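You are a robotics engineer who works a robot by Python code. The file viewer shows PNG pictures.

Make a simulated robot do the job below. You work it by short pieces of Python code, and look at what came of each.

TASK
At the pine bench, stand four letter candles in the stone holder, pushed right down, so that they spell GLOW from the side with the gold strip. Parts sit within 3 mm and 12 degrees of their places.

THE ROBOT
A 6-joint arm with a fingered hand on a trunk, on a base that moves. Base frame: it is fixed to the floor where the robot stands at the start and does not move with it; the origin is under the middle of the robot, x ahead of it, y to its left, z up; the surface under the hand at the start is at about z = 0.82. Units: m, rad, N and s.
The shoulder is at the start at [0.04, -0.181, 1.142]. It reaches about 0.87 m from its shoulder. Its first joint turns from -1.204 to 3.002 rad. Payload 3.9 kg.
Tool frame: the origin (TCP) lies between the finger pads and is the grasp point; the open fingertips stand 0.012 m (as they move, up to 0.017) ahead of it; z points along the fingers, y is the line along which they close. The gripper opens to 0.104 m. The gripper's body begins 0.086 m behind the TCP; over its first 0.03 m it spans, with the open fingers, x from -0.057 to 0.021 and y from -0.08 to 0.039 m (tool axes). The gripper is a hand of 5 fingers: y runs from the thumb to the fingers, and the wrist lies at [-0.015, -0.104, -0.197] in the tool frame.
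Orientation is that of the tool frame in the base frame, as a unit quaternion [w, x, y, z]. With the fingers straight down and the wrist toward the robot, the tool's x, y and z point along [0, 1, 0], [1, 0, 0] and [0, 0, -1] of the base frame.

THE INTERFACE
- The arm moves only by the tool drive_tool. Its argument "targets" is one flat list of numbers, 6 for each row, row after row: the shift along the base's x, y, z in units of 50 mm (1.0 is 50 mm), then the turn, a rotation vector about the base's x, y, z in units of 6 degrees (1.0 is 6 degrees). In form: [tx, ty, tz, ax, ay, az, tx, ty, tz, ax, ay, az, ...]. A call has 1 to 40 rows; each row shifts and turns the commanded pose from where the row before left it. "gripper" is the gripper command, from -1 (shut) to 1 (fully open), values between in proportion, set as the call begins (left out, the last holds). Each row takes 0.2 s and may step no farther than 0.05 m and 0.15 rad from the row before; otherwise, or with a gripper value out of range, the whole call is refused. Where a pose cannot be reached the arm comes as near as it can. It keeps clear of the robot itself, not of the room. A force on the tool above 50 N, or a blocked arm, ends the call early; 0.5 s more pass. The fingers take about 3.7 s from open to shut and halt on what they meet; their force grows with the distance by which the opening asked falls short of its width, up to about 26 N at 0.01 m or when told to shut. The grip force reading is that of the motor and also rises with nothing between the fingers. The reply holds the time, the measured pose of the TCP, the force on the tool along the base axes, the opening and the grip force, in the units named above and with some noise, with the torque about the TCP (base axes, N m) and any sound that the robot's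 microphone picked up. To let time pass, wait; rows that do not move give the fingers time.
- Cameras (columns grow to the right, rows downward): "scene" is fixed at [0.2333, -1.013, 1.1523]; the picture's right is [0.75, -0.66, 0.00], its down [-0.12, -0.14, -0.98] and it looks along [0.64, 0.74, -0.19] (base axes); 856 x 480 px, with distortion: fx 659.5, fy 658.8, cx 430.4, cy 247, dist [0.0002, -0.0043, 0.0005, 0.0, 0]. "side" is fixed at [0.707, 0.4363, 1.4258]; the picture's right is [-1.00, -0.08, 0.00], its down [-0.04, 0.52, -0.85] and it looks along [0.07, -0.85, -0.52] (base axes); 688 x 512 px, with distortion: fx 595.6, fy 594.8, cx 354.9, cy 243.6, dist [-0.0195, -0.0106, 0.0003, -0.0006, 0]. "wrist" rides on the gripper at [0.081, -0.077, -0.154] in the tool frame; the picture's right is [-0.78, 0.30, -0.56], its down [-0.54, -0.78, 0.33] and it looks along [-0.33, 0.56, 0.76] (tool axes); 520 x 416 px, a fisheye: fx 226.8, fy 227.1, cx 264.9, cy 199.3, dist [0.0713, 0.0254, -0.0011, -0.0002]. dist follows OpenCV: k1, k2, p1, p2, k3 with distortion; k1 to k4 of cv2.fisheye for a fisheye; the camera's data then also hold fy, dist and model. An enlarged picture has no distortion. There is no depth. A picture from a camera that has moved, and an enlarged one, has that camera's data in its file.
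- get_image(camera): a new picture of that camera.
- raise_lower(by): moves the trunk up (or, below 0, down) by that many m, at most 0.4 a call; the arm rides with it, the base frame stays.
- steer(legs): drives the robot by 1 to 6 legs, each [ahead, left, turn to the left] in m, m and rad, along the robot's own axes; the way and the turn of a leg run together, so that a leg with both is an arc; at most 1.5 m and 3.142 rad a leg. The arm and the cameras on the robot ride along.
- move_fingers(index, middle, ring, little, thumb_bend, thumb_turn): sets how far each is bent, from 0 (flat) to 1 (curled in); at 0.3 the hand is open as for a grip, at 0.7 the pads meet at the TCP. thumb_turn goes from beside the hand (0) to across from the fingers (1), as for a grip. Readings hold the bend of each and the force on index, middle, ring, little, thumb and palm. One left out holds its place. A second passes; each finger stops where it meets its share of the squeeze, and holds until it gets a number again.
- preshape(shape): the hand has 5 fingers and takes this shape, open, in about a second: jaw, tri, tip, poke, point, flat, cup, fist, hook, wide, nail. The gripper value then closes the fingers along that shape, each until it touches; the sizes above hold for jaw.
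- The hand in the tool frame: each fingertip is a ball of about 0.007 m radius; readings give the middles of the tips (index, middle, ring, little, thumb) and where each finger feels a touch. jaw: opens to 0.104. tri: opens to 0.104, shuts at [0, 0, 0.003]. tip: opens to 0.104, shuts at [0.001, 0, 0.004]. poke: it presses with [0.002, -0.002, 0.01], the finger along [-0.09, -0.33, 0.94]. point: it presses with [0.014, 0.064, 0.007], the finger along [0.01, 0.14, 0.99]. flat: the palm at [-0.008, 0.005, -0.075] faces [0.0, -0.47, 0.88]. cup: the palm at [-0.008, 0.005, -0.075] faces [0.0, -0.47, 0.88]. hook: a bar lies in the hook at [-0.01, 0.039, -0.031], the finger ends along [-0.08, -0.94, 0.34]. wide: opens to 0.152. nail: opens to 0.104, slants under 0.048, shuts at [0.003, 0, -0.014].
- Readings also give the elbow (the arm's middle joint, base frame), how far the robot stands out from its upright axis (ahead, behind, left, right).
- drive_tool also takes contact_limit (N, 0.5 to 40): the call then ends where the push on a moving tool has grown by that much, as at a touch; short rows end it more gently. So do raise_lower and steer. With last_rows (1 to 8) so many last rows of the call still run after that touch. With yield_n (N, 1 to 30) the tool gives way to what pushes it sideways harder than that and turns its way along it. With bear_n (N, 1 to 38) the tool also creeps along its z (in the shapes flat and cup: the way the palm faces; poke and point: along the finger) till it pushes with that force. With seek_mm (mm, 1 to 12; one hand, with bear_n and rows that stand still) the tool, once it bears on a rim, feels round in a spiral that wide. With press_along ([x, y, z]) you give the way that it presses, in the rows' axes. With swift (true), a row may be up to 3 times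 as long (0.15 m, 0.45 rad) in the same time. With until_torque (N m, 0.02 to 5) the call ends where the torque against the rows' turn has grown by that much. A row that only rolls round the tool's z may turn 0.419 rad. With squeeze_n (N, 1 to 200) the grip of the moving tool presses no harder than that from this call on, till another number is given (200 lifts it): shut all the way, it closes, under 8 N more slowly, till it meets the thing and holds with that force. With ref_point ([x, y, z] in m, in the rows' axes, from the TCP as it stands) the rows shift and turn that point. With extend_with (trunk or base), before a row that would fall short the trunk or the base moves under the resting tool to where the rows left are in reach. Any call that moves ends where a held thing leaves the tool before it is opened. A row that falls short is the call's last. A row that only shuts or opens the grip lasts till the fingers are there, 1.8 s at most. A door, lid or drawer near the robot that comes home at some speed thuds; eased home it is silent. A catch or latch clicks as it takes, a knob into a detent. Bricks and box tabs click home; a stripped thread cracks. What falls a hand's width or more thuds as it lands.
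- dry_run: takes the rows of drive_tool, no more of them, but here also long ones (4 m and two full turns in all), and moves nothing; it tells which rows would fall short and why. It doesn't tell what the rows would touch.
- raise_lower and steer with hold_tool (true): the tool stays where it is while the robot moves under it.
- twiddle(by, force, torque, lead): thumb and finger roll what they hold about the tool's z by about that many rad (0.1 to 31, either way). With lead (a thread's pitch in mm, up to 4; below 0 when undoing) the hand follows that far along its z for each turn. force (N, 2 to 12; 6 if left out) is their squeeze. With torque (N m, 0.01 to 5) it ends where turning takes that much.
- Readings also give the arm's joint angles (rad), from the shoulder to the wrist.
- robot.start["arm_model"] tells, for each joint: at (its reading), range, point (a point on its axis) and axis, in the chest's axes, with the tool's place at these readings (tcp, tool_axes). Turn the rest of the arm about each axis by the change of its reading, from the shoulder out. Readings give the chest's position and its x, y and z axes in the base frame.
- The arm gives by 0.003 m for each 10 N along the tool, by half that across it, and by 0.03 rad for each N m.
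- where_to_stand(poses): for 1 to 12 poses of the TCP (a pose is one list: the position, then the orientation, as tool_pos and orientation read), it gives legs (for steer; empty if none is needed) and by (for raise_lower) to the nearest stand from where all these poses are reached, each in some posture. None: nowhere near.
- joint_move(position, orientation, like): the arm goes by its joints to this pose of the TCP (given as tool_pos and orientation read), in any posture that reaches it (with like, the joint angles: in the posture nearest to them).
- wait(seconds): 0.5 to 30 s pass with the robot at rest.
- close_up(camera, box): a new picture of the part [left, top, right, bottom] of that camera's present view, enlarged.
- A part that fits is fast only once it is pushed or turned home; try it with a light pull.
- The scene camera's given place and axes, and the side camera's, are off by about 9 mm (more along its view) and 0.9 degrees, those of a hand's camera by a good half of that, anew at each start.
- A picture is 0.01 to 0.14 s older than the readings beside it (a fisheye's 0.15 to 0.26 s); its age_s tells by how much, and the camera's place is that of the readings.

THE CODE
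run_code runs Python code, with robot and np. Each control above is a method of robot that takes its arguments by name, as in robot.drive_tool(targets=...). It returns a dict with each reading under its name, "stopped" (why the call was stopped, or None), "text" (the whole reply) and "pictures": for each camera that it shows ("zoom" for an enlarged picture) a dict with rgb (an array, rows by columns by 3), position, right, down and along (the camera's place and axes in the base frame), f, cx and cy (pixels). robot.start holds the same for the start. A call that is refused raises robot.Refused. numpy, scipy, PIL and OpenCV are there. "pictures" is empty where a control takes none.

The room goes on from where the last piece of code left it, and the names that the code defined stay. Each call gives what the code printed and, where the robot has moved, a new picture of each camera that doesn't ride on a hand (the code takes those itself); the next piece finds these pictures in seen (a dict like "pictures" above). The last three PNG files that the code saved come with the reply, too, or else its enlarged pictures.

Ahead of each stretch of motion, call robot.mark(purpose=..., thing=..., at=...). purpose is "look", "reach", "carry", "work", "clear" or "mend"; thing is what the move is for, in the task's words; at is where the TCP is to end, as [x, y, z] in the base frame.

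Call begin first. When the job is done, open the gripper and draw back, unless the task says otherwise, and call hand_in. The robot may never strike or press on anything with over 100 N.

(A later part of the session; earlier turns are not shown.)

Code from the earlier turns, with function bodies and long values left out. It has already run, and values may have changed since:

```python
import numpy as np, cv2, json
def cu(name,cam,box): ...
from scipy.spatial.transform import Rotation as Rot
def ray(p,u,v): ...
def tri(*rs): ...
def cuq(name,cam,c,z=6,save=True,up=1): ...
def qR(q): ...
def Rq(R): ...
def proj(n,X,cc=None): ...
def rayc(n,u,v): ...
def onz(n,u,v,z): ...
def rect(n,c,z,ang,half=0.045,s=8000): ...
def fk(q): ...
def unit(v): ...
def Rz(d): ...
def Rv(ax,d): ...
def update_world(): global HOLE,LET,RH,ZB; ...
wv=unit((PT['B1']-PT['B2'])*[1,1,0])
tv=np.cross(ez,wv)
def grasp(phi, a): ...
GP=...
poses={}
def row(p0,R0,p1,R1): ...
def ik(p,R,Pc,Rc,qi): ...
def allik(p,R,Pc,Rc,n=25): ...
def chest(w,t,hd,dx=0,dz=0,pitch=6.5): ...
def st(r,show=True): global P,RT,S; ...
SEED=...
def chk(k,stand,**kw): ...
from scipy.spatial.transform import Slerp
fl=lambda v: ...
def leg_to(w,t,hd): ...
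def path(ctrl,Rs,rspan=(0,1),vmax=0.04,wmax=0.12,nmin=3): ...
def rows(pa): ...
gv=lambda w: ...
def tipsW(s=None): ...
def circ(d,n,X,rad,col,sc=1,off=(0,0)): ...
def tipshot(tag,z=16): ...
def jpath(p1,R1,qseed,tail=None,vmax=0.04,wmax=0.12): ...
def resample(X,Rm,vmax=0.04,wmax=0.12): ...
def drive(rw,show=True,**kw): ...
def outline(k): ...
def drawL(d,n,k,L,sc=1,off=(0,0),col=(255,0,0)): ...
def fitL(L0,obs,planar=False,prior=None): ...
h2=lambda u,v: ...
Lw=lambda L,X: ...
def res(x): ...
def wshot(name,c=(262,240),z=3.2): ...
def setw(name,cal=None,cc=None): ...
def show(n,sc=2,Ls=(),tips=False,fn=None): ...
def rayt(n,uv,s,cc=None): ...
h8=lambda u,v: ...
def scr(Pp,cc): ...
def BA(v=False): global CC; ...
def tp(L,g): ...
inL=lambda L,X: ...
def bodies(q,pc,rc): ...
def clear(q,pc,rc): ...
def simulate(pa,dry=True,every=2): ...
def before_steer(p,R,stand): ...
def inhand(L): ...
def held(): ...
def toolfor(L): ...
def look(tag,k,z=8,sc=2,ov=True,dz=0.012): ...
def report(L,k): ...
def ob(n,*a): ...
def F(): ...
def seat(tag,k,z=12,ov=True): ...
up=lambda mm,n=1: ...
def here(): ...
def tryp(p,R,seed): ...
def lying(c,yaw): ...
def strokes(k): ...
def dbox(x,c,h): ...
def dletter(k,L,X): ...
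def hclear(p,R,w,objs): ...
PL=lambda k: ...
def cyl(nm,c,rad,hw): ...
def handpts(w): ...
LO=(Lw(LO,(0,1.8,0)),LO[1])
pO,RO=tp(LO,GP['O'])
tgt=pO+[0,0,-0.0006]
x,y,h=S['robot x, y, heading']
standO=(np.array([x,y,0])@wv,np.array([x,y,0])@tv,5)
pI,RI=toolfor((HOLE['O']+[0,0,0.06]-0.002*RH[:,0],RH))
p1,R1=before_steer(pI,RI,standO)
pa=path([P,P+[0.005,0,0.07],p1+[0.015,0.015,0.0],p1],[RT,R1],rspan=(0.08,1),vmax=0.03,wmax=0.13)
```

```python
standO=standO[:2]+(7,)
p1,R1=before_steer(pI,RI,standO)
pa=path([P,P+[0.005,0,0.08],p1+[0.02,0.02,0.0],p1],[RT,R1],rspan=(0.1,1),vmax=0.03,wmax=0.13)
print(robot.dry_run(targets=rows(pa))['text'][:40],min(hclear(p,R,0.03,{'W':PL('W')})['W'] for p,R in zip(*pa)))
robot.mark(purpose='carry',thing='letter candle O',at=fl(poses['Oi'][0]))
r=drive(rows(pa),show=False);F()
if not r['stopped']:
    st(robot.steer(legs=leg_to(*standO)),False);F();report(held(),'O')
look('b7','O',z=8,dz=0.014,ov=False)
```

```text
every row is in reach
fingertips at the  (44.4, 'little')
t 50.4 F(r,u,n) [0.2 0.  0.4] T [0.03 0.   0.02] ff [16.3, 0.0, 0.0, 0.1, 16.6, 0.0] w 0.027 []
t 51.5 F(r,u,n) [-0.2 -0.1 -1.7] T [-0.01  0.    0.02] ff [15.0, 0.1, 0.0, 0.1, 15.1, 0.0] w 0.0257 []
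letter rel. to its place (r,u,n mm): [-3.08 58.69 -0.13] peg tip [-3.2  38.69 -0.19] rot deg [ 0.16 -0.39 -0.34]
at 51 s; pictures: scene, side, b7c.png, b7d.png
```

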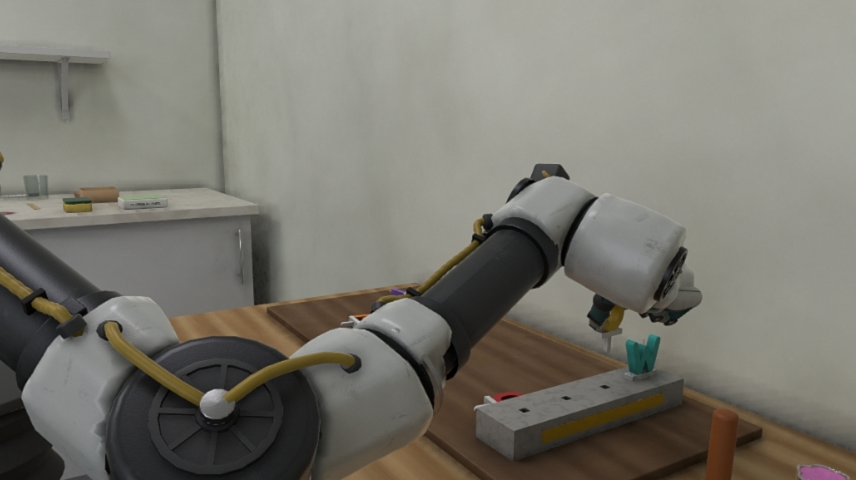

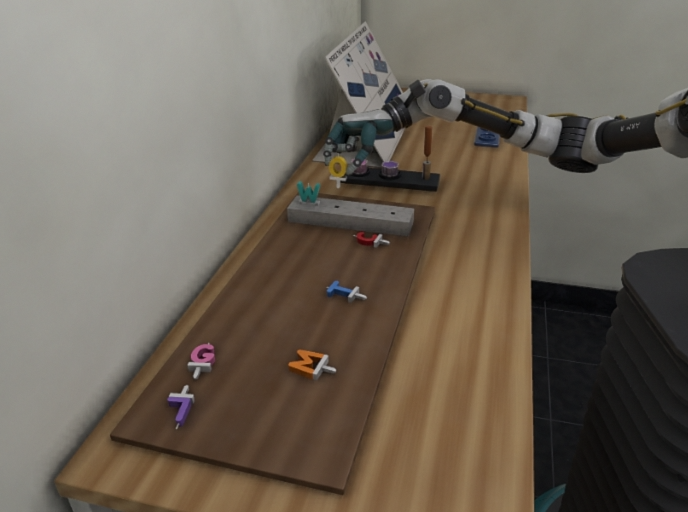

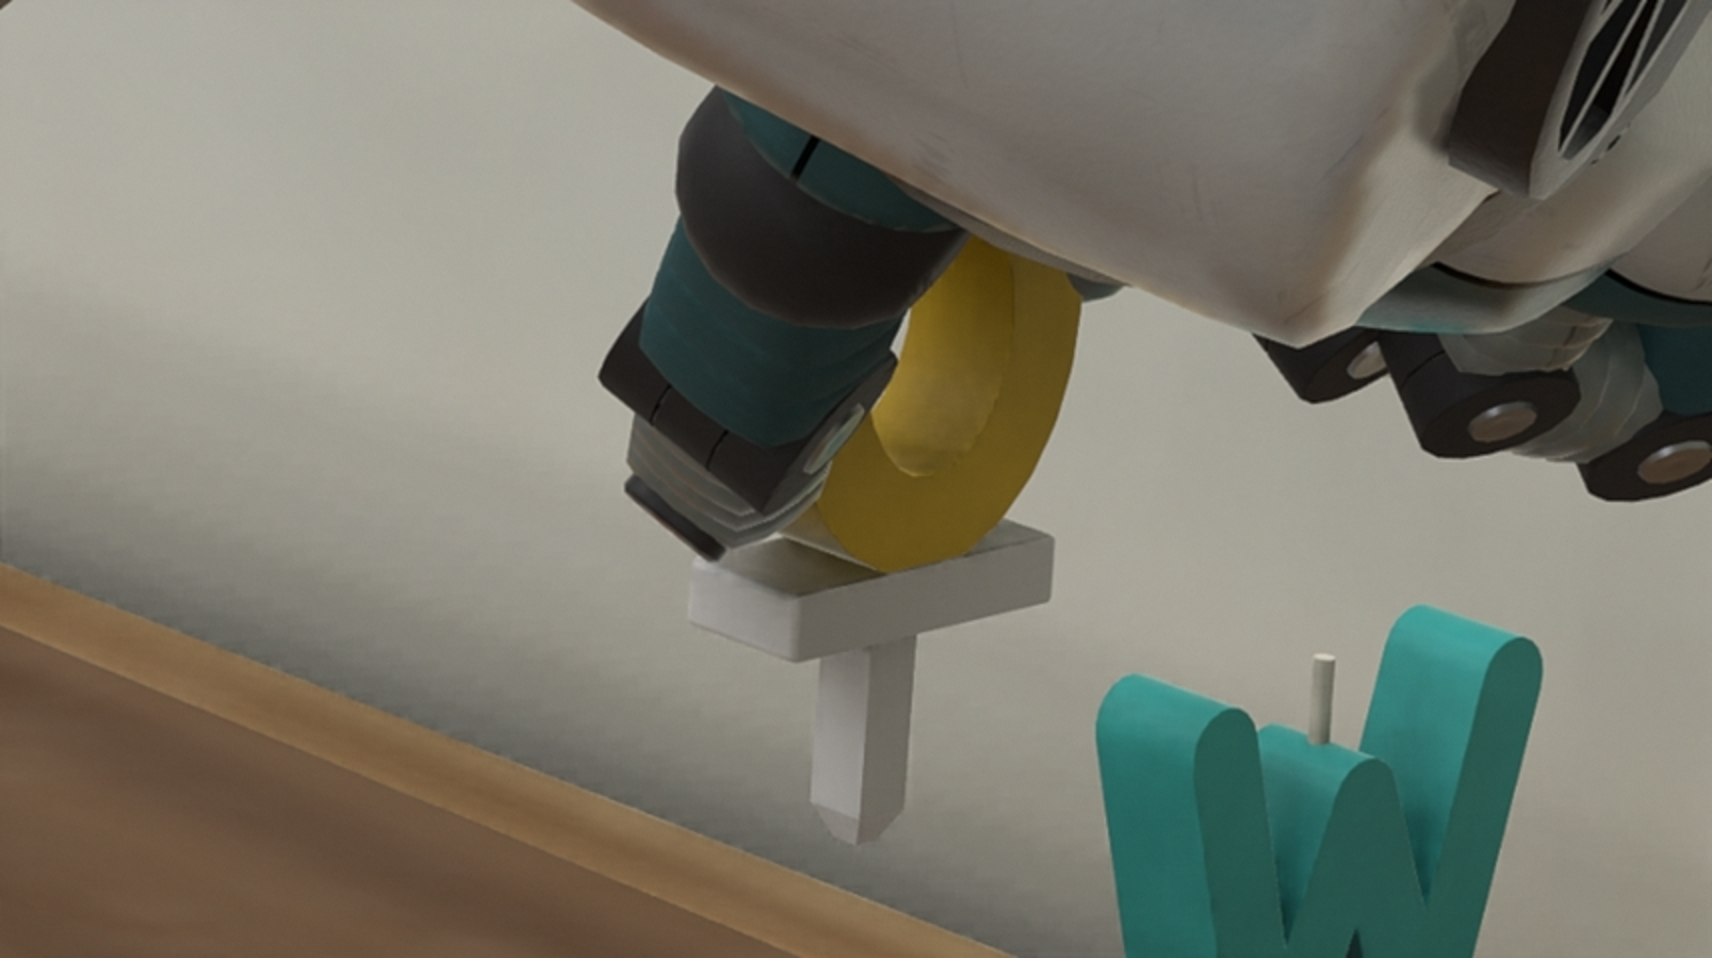

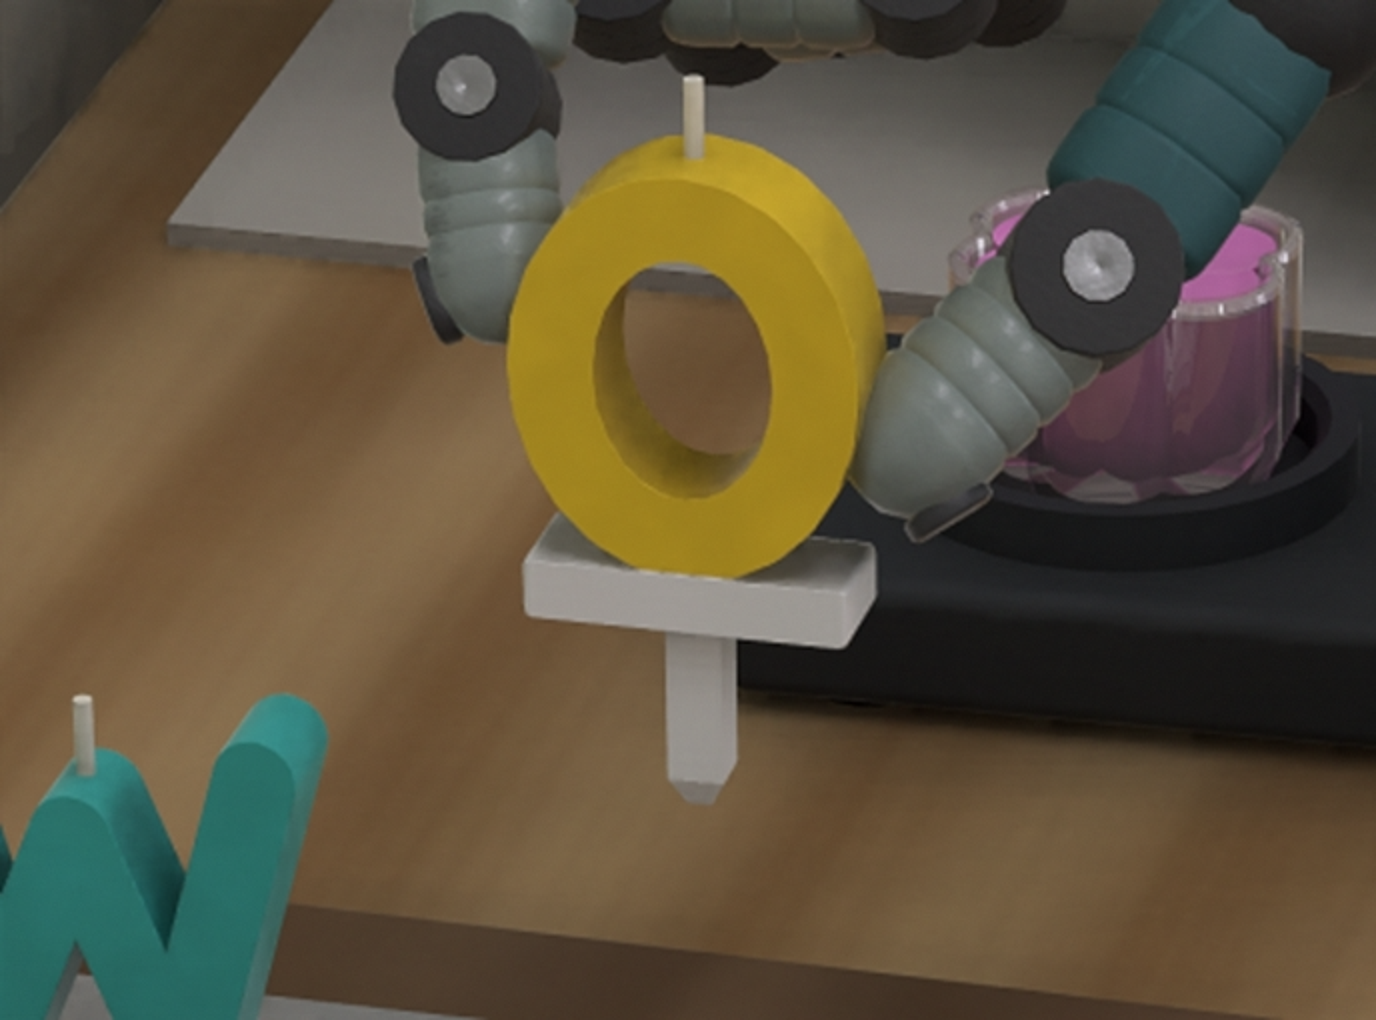

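```python
def obsB(tag,d,c,wick=(0,54,0)):
    D=[(15.8,0,-6),(15.8,6,-6),(-15.8,0,-6),(-15.8,6,-6),(0,-20,-1.3),wick]
    C=[(15.8,0,6),(15.8,6,6),(-15.8,0,6),(-15.8,6,6),(-15.8,0,-6),(0,-20,0)]
    return ob(tag+'d',*[(X,u) for X,u in zip(D,d) if u])+ob(tag+'c',*[(X,u) for X,u in zip(C,c) if u])
L=fitL(held(),obsB('b7',[(525,615),(523,560),(846,650),(845,592),(699,804),(693,78)],[(1051,598),(1055,536),(795,663),(798,598),(687,622),(856,840)]))
IH=inhand(L);report(L,'O')
p1,R1=toolfor((HOLE['O']+[0,0,0.0235],RH))
pa=path([P,p1+[0,0,0.015],p1],[RT,R1],rspan=(0,0.7),vmax=0.015)
drive(rows(pa)+[0]*6,show=False);F()
report(held(),'O')
look('b8','O',z=8,dz=0.012,ov=False)
```

```text
fit [-0.0006 -0.0025  0.0029  0.01   -0.0103  0.0239] res mm [-0.02  0.22  0.06 -0.02 -0.07 -0.1  -0.01 -0.07  0.02 -0.12  0.06  0.17  0.09  0.24  0.18 -0.24 -0.06  0.17  0.08 -0.17 -0.11  0.21 -0.15 -0.3 ]
letter rel. to its place (r,u,n mm): [-3.25 61.61  2.47] peg tip [-3.2  41.61  2.19] rot deg [0.81 0.98 0.15]
t 52.8 F(r,u,n) [-1.1 -0.2 -0.5] T [ 0.   -0.01  0.  ] ff [15.0, 0.0, 0.1, 0.0, 15.2, 0.0] w 0.0257 []
letter rel. to its place (r,u,n mm): [ 0.22 24.66  1.  ] peg tip [0.27 4.66 1.07] rot deg [-0.2   0.32  0.14]
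at 53 s; pictures: scene, side, b8c.png, b8d.png
```

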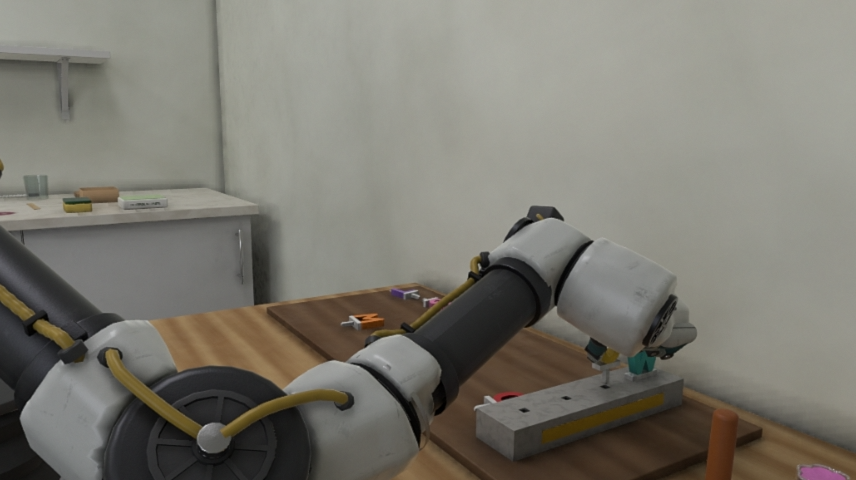

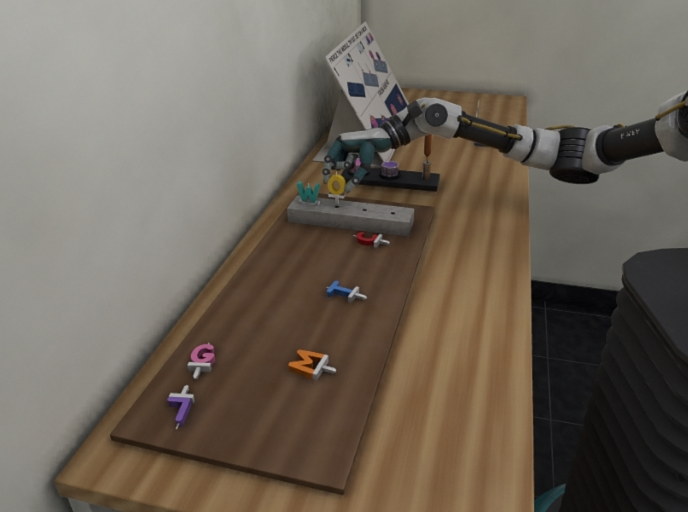

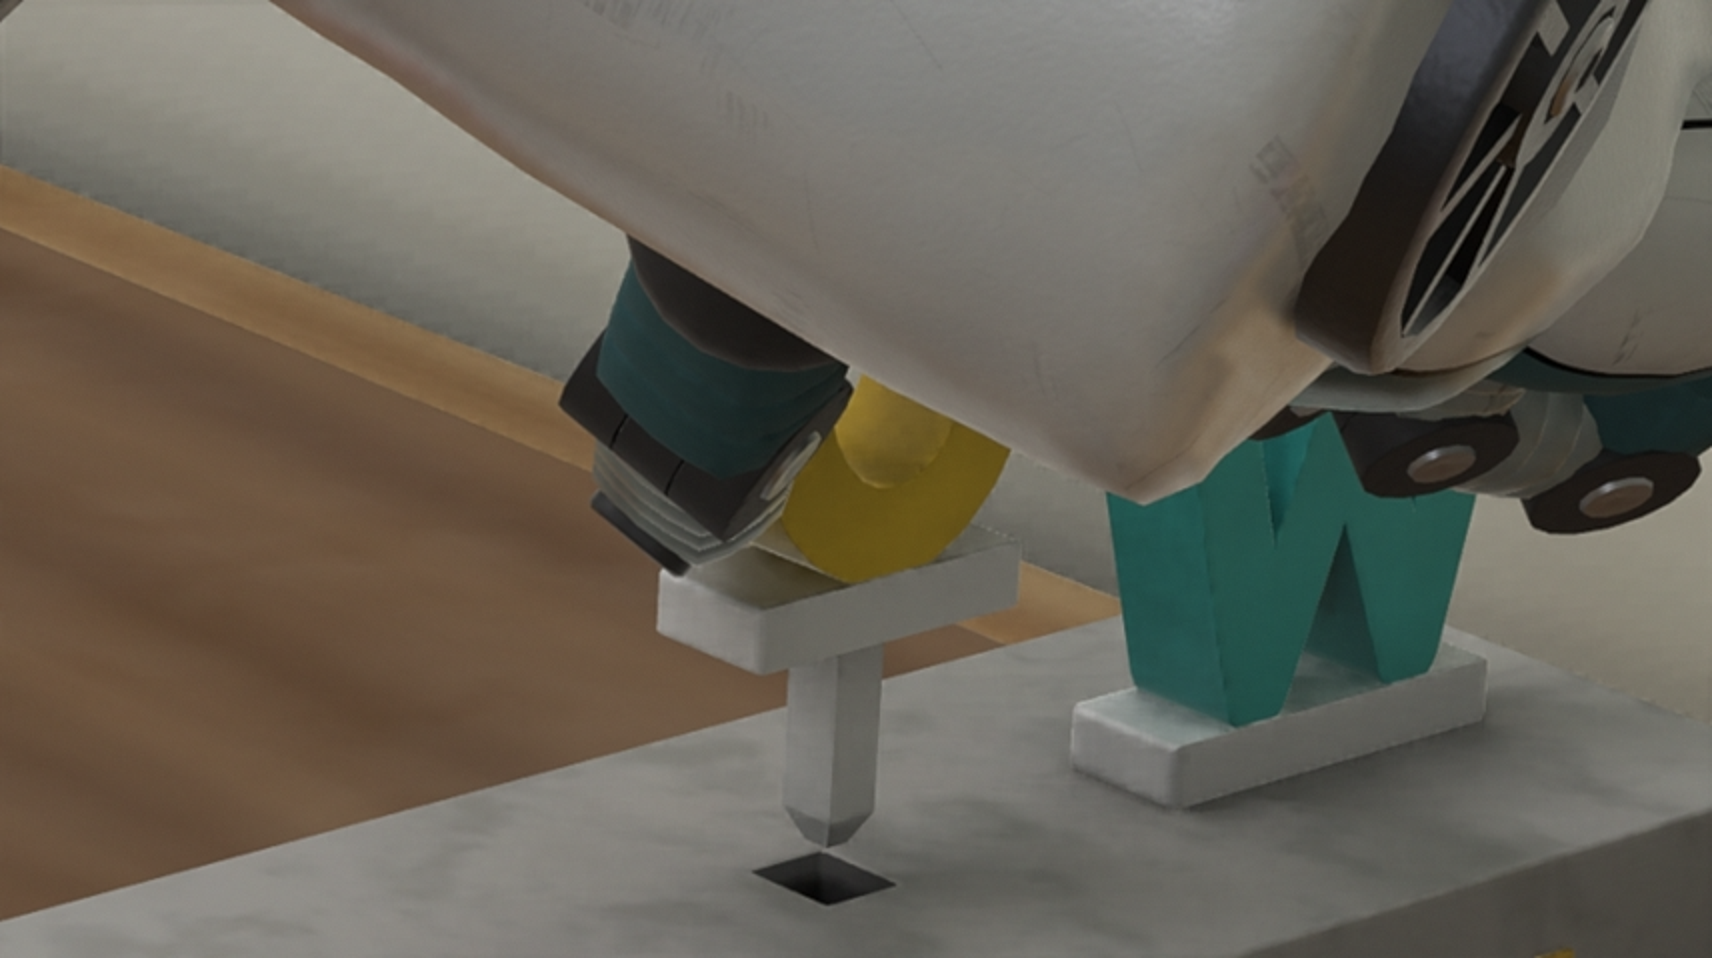

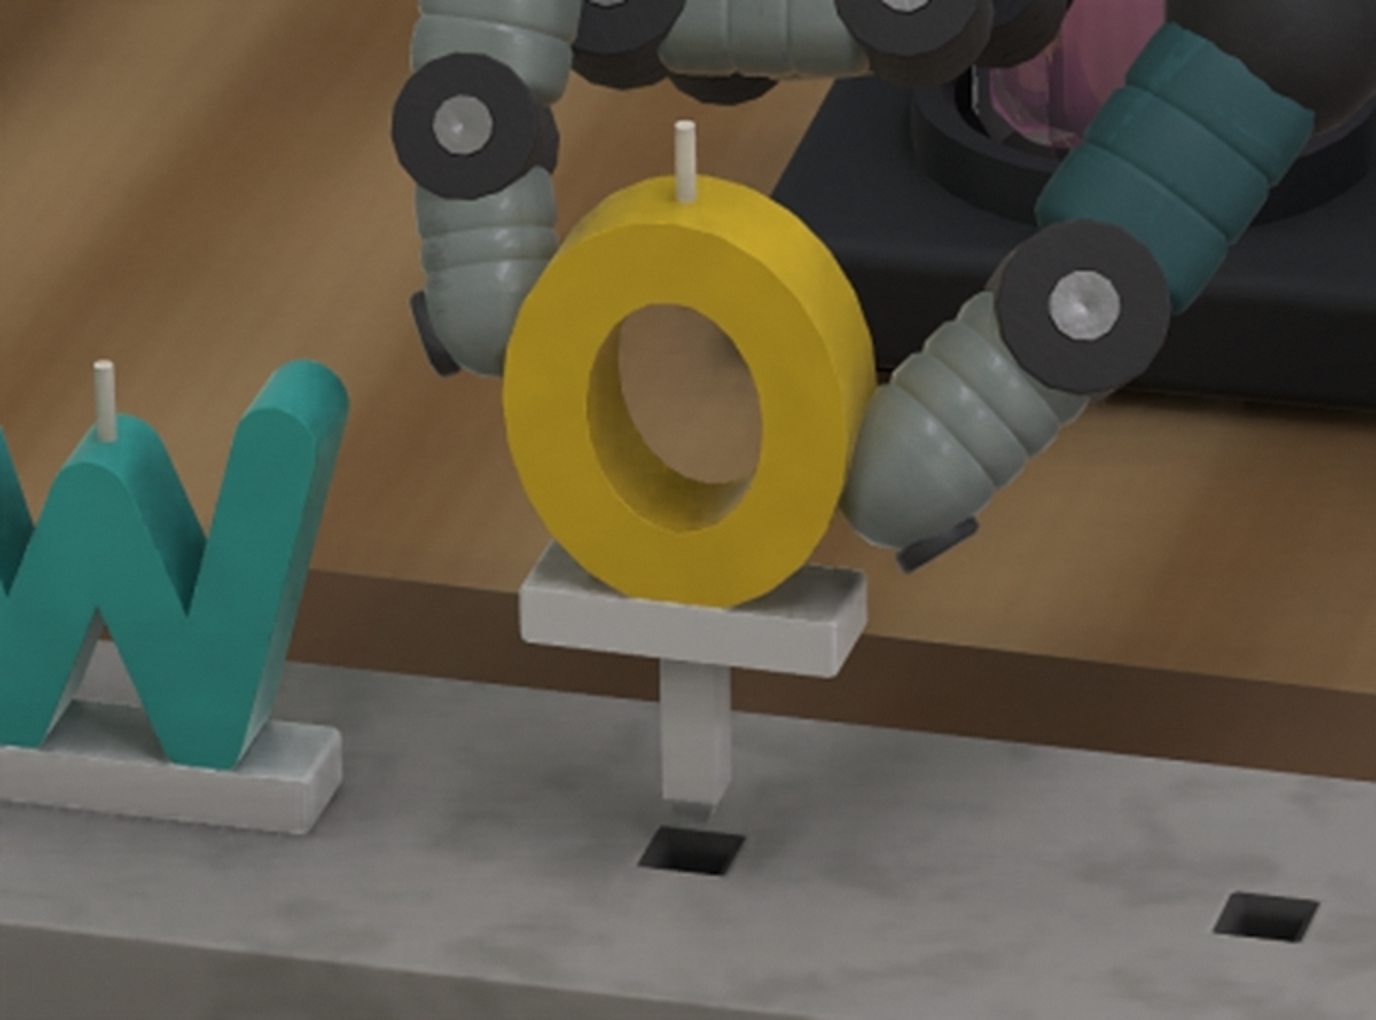

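```python
L=fitL(held(),obsB('b8',[(521,641),(520,587),(835,678),(834,621),(691,821),(684,124)],[(1018,601),(1022,540),(758,676),(762,612),(655,631),(827,842)]))
IH=inhand(L);report(L,'O')
print('hole',(tri(rayc('b8c',*h2(824,878)),rayc('b8d',*h2(692,851)))[0]-HOLE['O'])*1000)
def insert(k):
    robot.mark(purpose='work',thing='letter candle '+k,at=fl(toolfor(PL(k))[0]))
    p1,R1=toolfor((HOLE[k]+[0,0,0.0195],RH))
    drive(row(P,RT,p1,R1)+up(-16,4)+up(-9,5)+[0]*6,show=False,contact_limit=8);F();report(held(),k)
insert('O')
seat('b9','O',z=9)
```

```text
fit [-0.0005  0.0008 -0.0008  0.002  -0.0028 -0.0058] res mm [-0.03  0.1  -0.06 -0.02 -0.04  0.02  0.01  0.17  0.2  -0.01  0.16  0.12  0.1   0.31  0.1  -0.15  0.14  0.03  0.1  -0.28 -0.05  0.11 -0.13 -0.36]
letter rel. to its place (r,u,n mm): [-0.37 23.9   0.26] peg tip [-0.27  3.9   0.28] rot deg [-0.06 -0.01  0.28]
hole [0.1861 0.0199 0.0231]
STOPPED stopped in row 11: the force on the tool changed by as much as was asked; the commanded pose now lies on the row's line, as far along as the tool got
t 55.8 F(r,u,n) [-0.1  2.7 -0.3] T [-0.01  0.01 -0.04] ff [16.0, 0.1, 0.1, 0.0, 15.6, 0.1] w 0.026 ["stopped in row 11: the force on the tool changed by as much as was asked; the commanded pose now lies on the row's line, as far along as the tool got"]
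letter rel. to its place (r,u,n mm): [ 0.56 -0.46  0.08] peg tip [  0.6  -20.46  -0.13] rot deg [0.6  0.23 0.11]
at 56 s; pictures: scene, side, b9c.png, b9d.png
```

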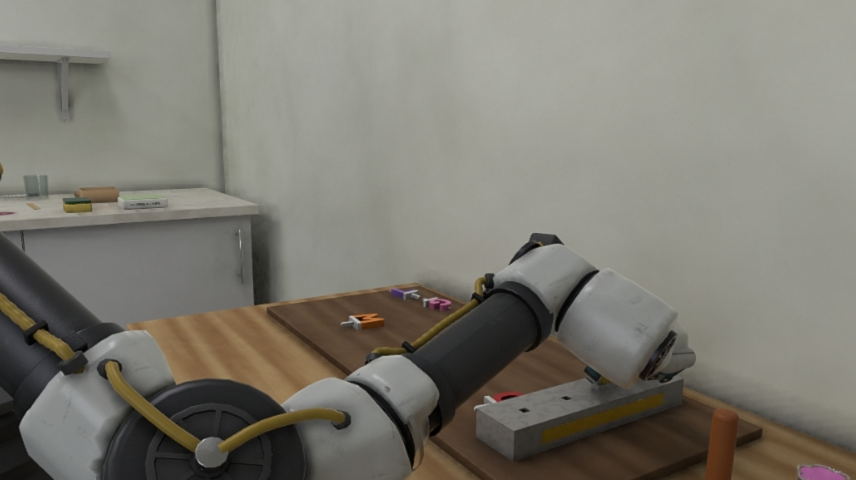

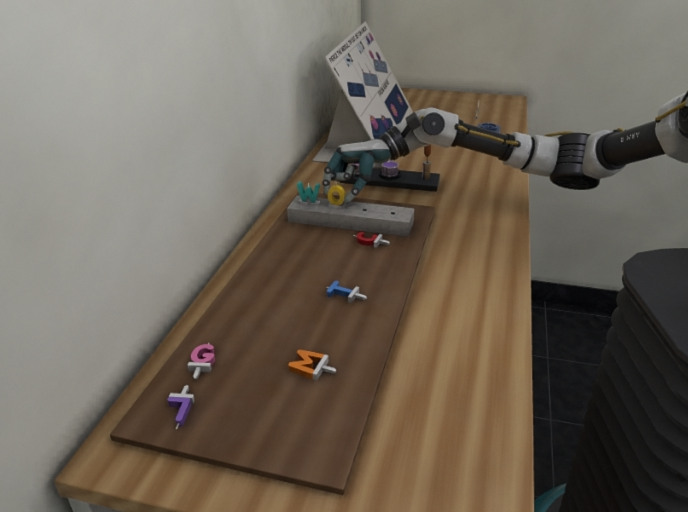

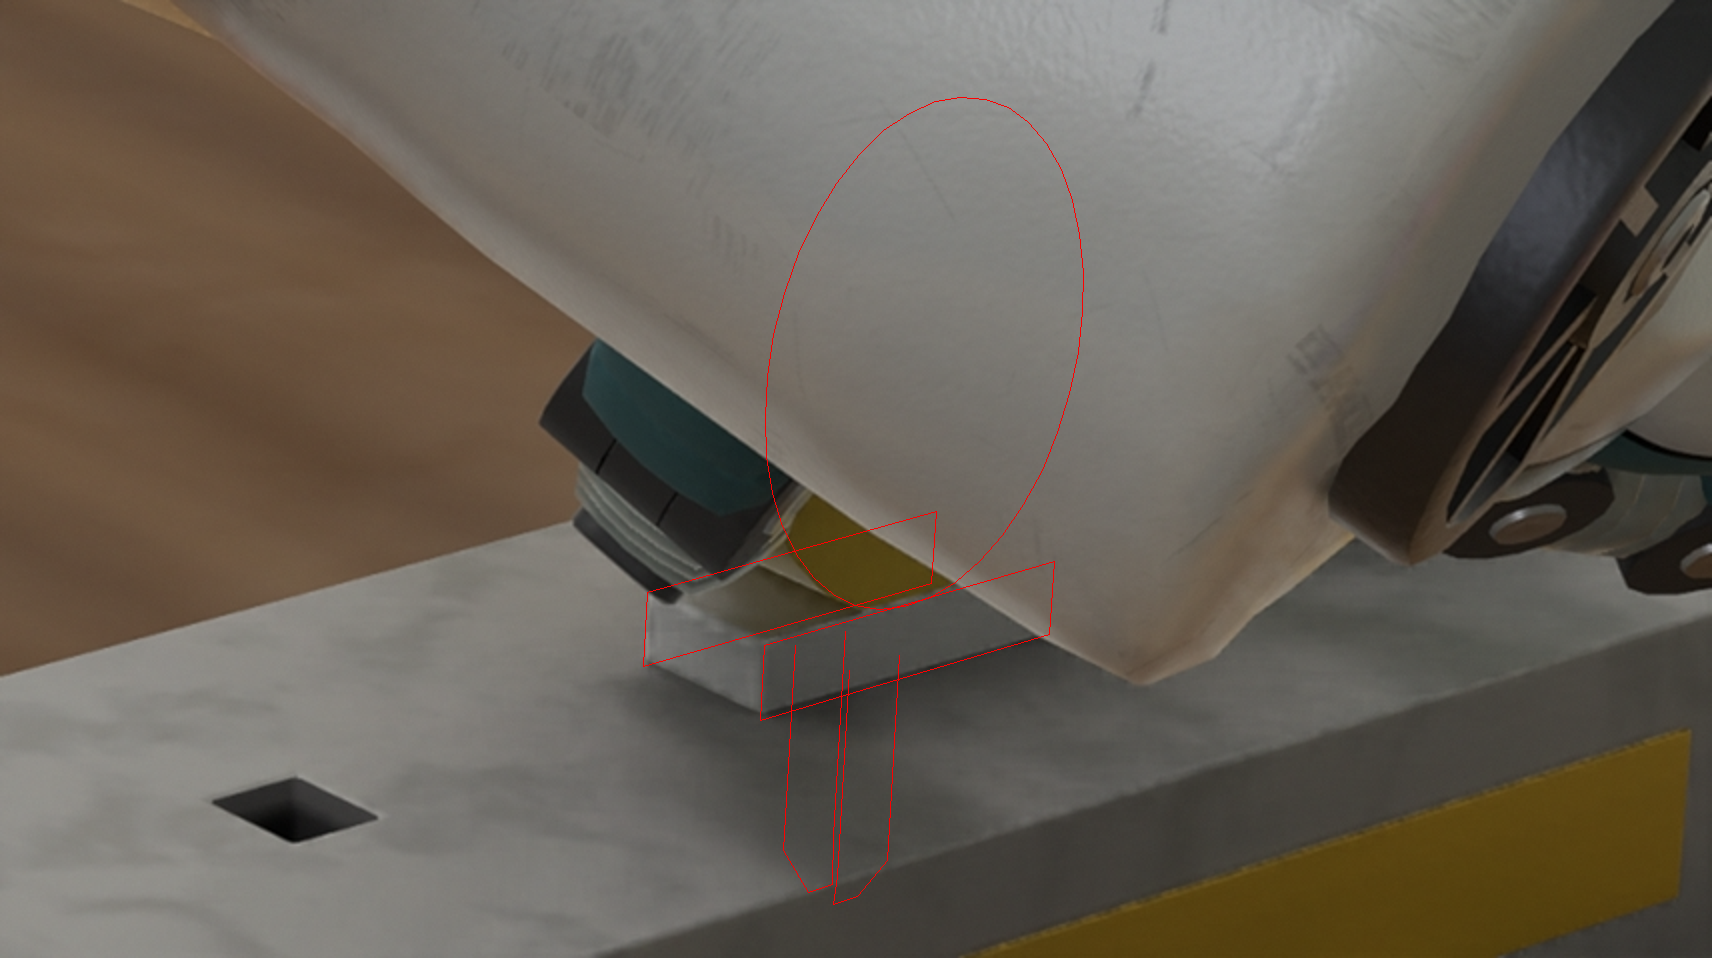

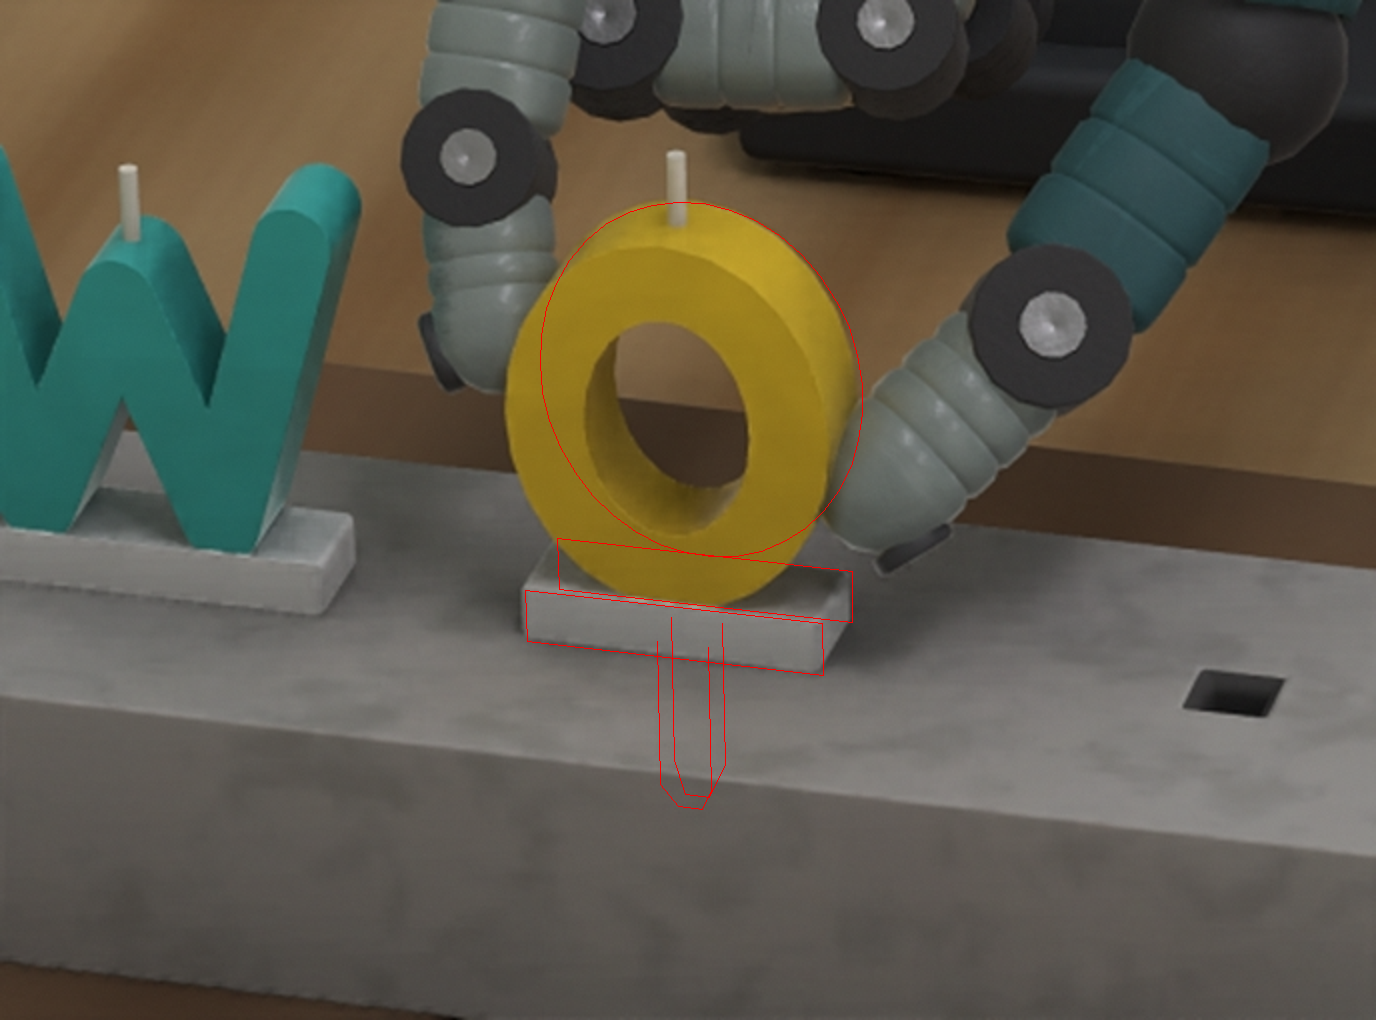

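```python
GP['L']=([-0.010,0.0235,0.0025],grasp(0,46))
poses['Lp']=tp(LET['L'],GP['L']);poses['Li']=tp(PL('L'),GP['L'])
for stand in [(0.222,-0.02,28),(0.222,0.03,25),(0.222,-0.05,36),(0.222,-0.1,45)]:
    c=chk('Lp',stand);print(stand,None if c is None else (c[0].round(2),clear(c[0],*chest(*stand))))
for stand in [(0.222,-0.15,2),(0.222,-0.1,2),(0.2,-0.15,4),(0.222,-0.05,2)]:
    c=chk('Li',stand);print(stand,None if c is None else (c[0].round(2),clear(c[0],*chest(*stand))))
print(hclear(*poses['Lp'],0.022,{'L':LET['L'],'G':LET['G']}),hclear(*poses['Li'],0.02,{'O':PL('O'),'L':PL('L')}))
standL=(0.222,-0.04,36)
pL,RL=poses['Lp']
p1,R1=before_steer(pL+[0,0,0.07],RL,standL)
back=-RT[:,2]
pa=path([P,P+back*0.035,P+back*0.035+[0,0.01,0.06],(P+p1)/2*[1,1,0]+[0.01,0,0.985],p1],[RT,R1],rspan=(0.2,1),vmax=0.03,wmax=0.135)
simulate(pa)
for i,(p,R) in enumerate(zip(*pa)):
    if i<10: print(i,hclear(p,R,0.04,{'W':PL('W'),'O':PL('O')}))
```

```text
(0.222, -0.02, 28) (array([ 1.05,  0.  ,  0.  ,  0.63, -0.95, -1.29,  0.34]), {'awl': (0.663, 'upper'), 'wall': (0.072, 'palm'), 'bench': (0.038, 'cam')})
(0.222, 0.03, 25) (array([ 0.97,  0.01,  0.  ,  0.79, -0.92, -1.29,  0.24]), {'awl': (0.692, 'elbow'), 'wall': (0.072, 'palm'), 'bench': (0.038, 'cam')})
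(0.222, -0.05, 36) (array([ 1.  ,  0.11,  0.  ,  0.71, -0.88, -1.36,  0.34]), {'awl': (0.648, 'upper'), 'wall': (0.072, 'palm'), 'bench': (0.038, 'cam')})
(0.222, -0.1, 45) (array([ 1.01,  0.23,  0.  ,  0.67, -0.83, -1.4 ,  0.4 ]), {'awl': (0.623, 'upper'), 'wall': (0.072, 'palm'), 'bench': (0.038, 'cam')})
(0.222, -0.15, 2) (array([ 0.51,  0.98,  0.  ,  1.38,  1.56, -1.13,  0.25]), {'awl': (0.051, 'wr'), 'wall': (0.177, 'palm'), 'bench': (0.066, 'palm')})
(0.222, -0.1, 2) (array([ 0.6 ,  1.  ,  0.  ,  1.18,  1.63, -1.21,  0.08]), {'awl': (0.051, 'wr'), 'wall': (0.177, 'palm'), 'bench': (0.066, 'palm')})
(0.2, -0.15, 4) (array([ 0.57,  0.97,  0.  ,  1.28,  1.55, -1.15,  0.2 ]), {'awl': (0.051, 'wr'), 'wall': (0.177, 'palm'), 'bench': (0.066, 'palm')})
(0.222, -0.05, 2) (array([ 0.8 ,  0.98,  0.  ,  0.88,  1.58, -1.35, -0.11]), {'awl': (0.051, 'wr'), 'wall': (0.177, 'palm'), 'bench': (0.066, 'palm')})
{'holder': (510.8, 'tnail'), 'board': (0.6, 'thumb'), 'L': (2.4, 'index'), 'G': (52.8, 'index')} {'holder': (15.2, 'thumb'), 'board': (46.9, 'thumb'), 'O': (18.9, 'index'), 'L': (2.4, 'index')}
0 True [ 0.838 -0.63   0.891] [ 0.44  0.89  1.49  1.36 -0.77  0.21] {'awl': (0.045, 'wr'), 'wall': (0.122, 'palm'), 'bench': (0.047, 'elbow')}
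2 True [ 0.829 -0.643  0.916] [ 0.42  0.98  1.53  1.43 -0.76  0.24] {'awl': (0.045, 'wr'), 'wall': (0.128, 'palm'), 'bench': (0.067, 'elbow')}
4 True [ 0.826 -0.645  0.946] [ 0.51  0.94  1.65  1.05 -1.01  0.47] {'awl': (0.112, 'flange'), 'wall': (0.133, 'palm'), 'bench': (0.062, 'elbow')}
6 True [ 0.828 -0.642  0.966] [ 0.69  0.76  1.67  0.7  -1.37  0.45] {'awl': (0.167, 'flange'), 'wall': (0.132, 'palm'), 'bench': (0.043, 'elbow')}
8 True [ 0.837 -0.638  0.98 ] [ 0.89  0.53  1.57  0.29 -1.61  0.28] {'awl': (0.217, 'flange'), 'wall': (0.119, 'palm'), 'bench': (0.049, 'elbow')}
10 True [ 0.846 -0.637  0.97 ] [ 0.99  0.35  1.39 -0.09 -1.63  0.13] {'awl': (0.249, 'flange'), 'wall': (0.104, 'palm'), 'bench': (0.058, 'elbow')}
12 True [ 0.848 -0.638  0.952] [ 1.02  0.24  1.22 -0.42 -1.58  0.08] {'awl': (0.264, 'palm'), 'wall': (0.095, 'palm'), 'bench': (0.062, 'elbow')}
14 True [ 0.847 -0.64   0.93 ] [ 1.04  0.16  1.   -0.71 -1.51  0.12] {'awl': (0.275, 'palm'), 'wall': (0.088, 'palm'), 'bench': (0.066, 'elbow')}
16 True [ 0.845 -0.642  0.912] [ 1.06  0.13  0.85 -0.86 -1.47  0.18] {'awl': (0.279, 'palm'), 'wall': (0.084, 'palm'), 'bench': (0.069, 'elbow')}
every row is in reach
0 {'holder': (7.4, 'tnail'), 'board': (39.1, 'tnail'), 'W': (0.2, 'index'), 'O': (0.6, 'thumb')}
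1 {'holder': (14.8, 'tnail'), 'board': (46.5, 'tnail'), 'W': (1.8, 'inail'), 'O': (1.7, 'thumb')}
2 {'holder': (32.7, 'tnail'), 'board': (64.4, 'tnail'), 'W': (14.5, 'inail'), 'O': (12.1, 'thumb')}
3 {'holder': (51.1, 'tnail'), 'board': (82.8, 'tnail'), 'W': (29.7, 'inail'), 'O': (24.6, 'thumb')}
4 {'holder': (64.0, 'tnail'), 'board': (95.7, 'tnail'), 'W': (39.1, 'inail'), 'O': (33.8, 'thumb')}
5 {'holder': (75.0, 'tnail'), 'board': (106.7, 'tnail'), 'W': (46.8, 'inail'), 'O': (40.5, 'thumb')}
6 {'holder': (85.0, 'tnail'), 'board': (116.7, 'tnail'), 'W': (53.6, 'inail'), 'O': (46.2, 'thumb')}
7 {'holder': (94.0, 'tnail'), 'board': (125.7, 'tnail'), 'W': (59.5, 'inail'), 'O': (51.3, 'thumb')}
8 {'holder': (100.8, 'tnail'), 'board': (132.5, 'tnail'), 'W': (63.3, 'inail'), 'O': (54.2, 'thumb')}
9 {'holder': (99.9, 'tnail'), 'board': (131.6, 'tnail'), 'W': (60.2, 'inail'), 'O': (50.6, 'thumb')}
at 56 s; pictures: scene, side
```

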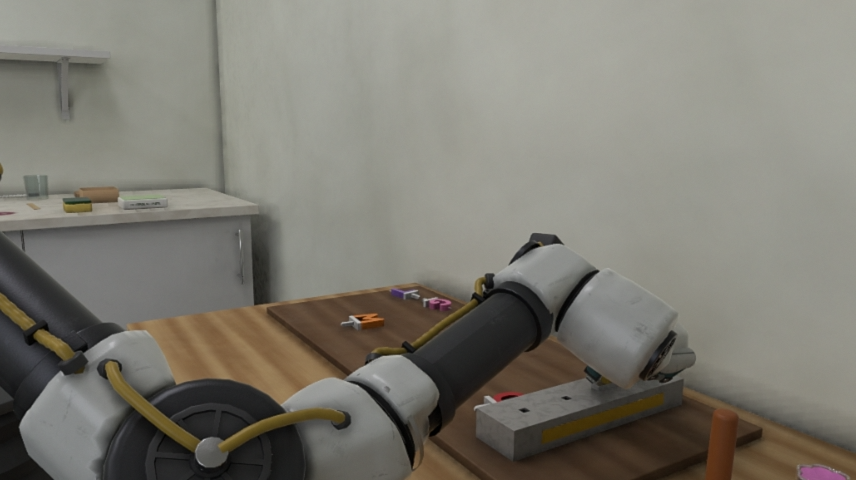

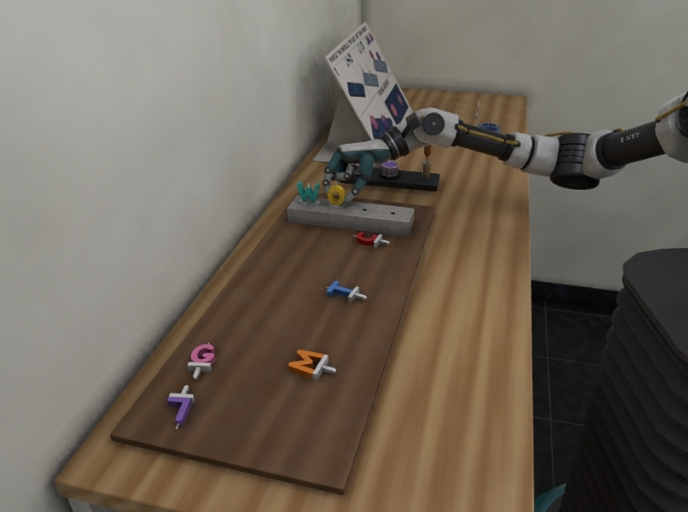

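```python
robot.mark(purpose='clear',thing='letter candle O',at=fl(P+[0,-0.02,0.08]))
drive(row(P,RT,P+RH@[-0.0007,0.0015,0],RT)+[0]*12,show=False,gripper=gv(0.0395));F();print(inL(PL('O'),tipsW()[[0,4]]))
cuq('b10d','side',proj('side',Lw(PL('O'),(0,25,0))),z=10,save=False);show('b10d',2)
standL=(0.224,-0.11,46)
p1,R1=before_steer(pL+[0,0,0.135],RL,standL);print(p1)
Rh=Slerp([0,1],Rot.from_matrix([RT,R1]))(0.5).as_matrix()
back=RH@unit([-0.2,0.5,0.84])
pa=path([P,P+back*0.028,P+back*0.028+[0,0,0.045],p1],[RT,Rh],rspan=(0.25,1),vmax=0.022,wmax=0.135)
simulate(pa)
for i,(p,R) in enumerate(zip(*pa)): print(i,hclear(p,R,0.039,{'W':PL('W'),'O':PL('O')}))
```

```text
t 56.8 F(r,u,n) [0.1 0.5 0.1] T [-0.02 -0.02 -0.02] ff [0.0, 0.0, 0.1, 0.1, 0.1, 0.0] w 0.0378 []
[[ 28.2496  33.1448  -0.5438]
 [-27.0434  16.8362   0.3072]]
[ 0.8209 -0.7042  0.9774]
0 True [ 0.838 -0.629  0.89 ] [ 0.44  0.89  1.5   1.35 -0.77  0.22] {'awl': (0.046, 'wr'), 'wall': (0.122, 'palm'), 'bench': (0.047, 'elbow')}
2 True [ 0.831 -0.645  0.905] [ 0.43  0.96  1.5   1.42 -0.76  0.21] {'awl': (0.038, 'wr'), 'wall': (0.126, 'palm'), 'bench': (0.062, 'elbow')}
4 True [ 0.828 -0.654  0.937] [ 0.49  0.95  1.61  1.11 -0.96  0.45] {'awl': (0.096, 'flange'), 'wall': (0.13, 'palm'), 'bench': (0.063, 'elbow')}
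6 True [ 0.826 -0.669  0.954] [ 0.65  0.84  1.62  0.79 -1.29  0.48] {'awl': (0.138, 'flange'), 'wall': (0.13, 'palm'), 'bench': (0.052, 'elbow')}
8 True [ 0.823 -0.688  0.968] [ 0.82  0.69  1.55  0.46 -1.55  0.36] {'awl': (0.168, 'flange'), 'wall': (0.123, 'palm'), 'bench': (0.055, 'elbow')}
10 True [ 0.821 -0.704  0.977] [ 0.91  0.63  1.47  0.28 -1.63  0.27] {'awl': (0.181, 'flange'), 'wall': (0.119, 'palm'), 'bench': (0.064, 'elbow')}
every row is in reach
0 {'holder': (7.4, 'tnail'), 'board': (39.1, 'tnail'), 'W': (0.9, 'index'), 'O': (0.6, 'thumb')}
1 {'holder': (11.3, 'tnail'), 'board': (43.0, 'tnail'), 'W': (2.8, 'inail'), 'O': (1.2, 'thumb')}
2 {'holder': (21.9, 'tnail'), 'board': (53.5, 'tnail'), 'W': (8.4, 'inail'), 'O': (8.4, 'thumb')}
3 {'holder': (40.5, 'tnail'), 'board': (72.1, 'tnail'), 'W': (22.7, 'inail'), 'O': (19.4, 'thumb')}
4 {'holder': (55.0, 'tnail'), 'board': (86.7, 'tnail'), 'W': (33.4, 'inail'), 'O': (28.7, 'thumb')}
5 {'holder': (65.6, 'tnail'), 'board': (97.2, 'tnail'), 'W': (44.0, 'inail'), 'O': (39.2, 'thumb')}
6 {'holder': (74.7, 'tnail'), 'board': (105.8, 'tnail'), 'W': (54.5, 'inail'), 'O': (49.6, 'thumb')}
7 {'holder': (83.8, 'tnail'), 'board': (113.7, 'tnail'), 'W': (65.6, 'inail'), 'O': (59.9, 'thumb')}
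8 {'holder': (93.9, 'tnail'), 'board': (121.5, 'tnail'), 'W': (78.3, 'index'), 'O': (71.4, 'thumb')}
9 {'holder': (103.5, 'tnail'), 'board': (128.2, 'tnail'), 'W': (90.2, 'index'), 'O': (82.4, 'thumb')}
10 {'holder': (109.2, 'tnail'), 'board': (131.8, 'tnail'), 'W': (97.3, 'index'), 'O': (88.9, 'thumb')}
at 57 s; pictures: scene, side, b10d.png
```

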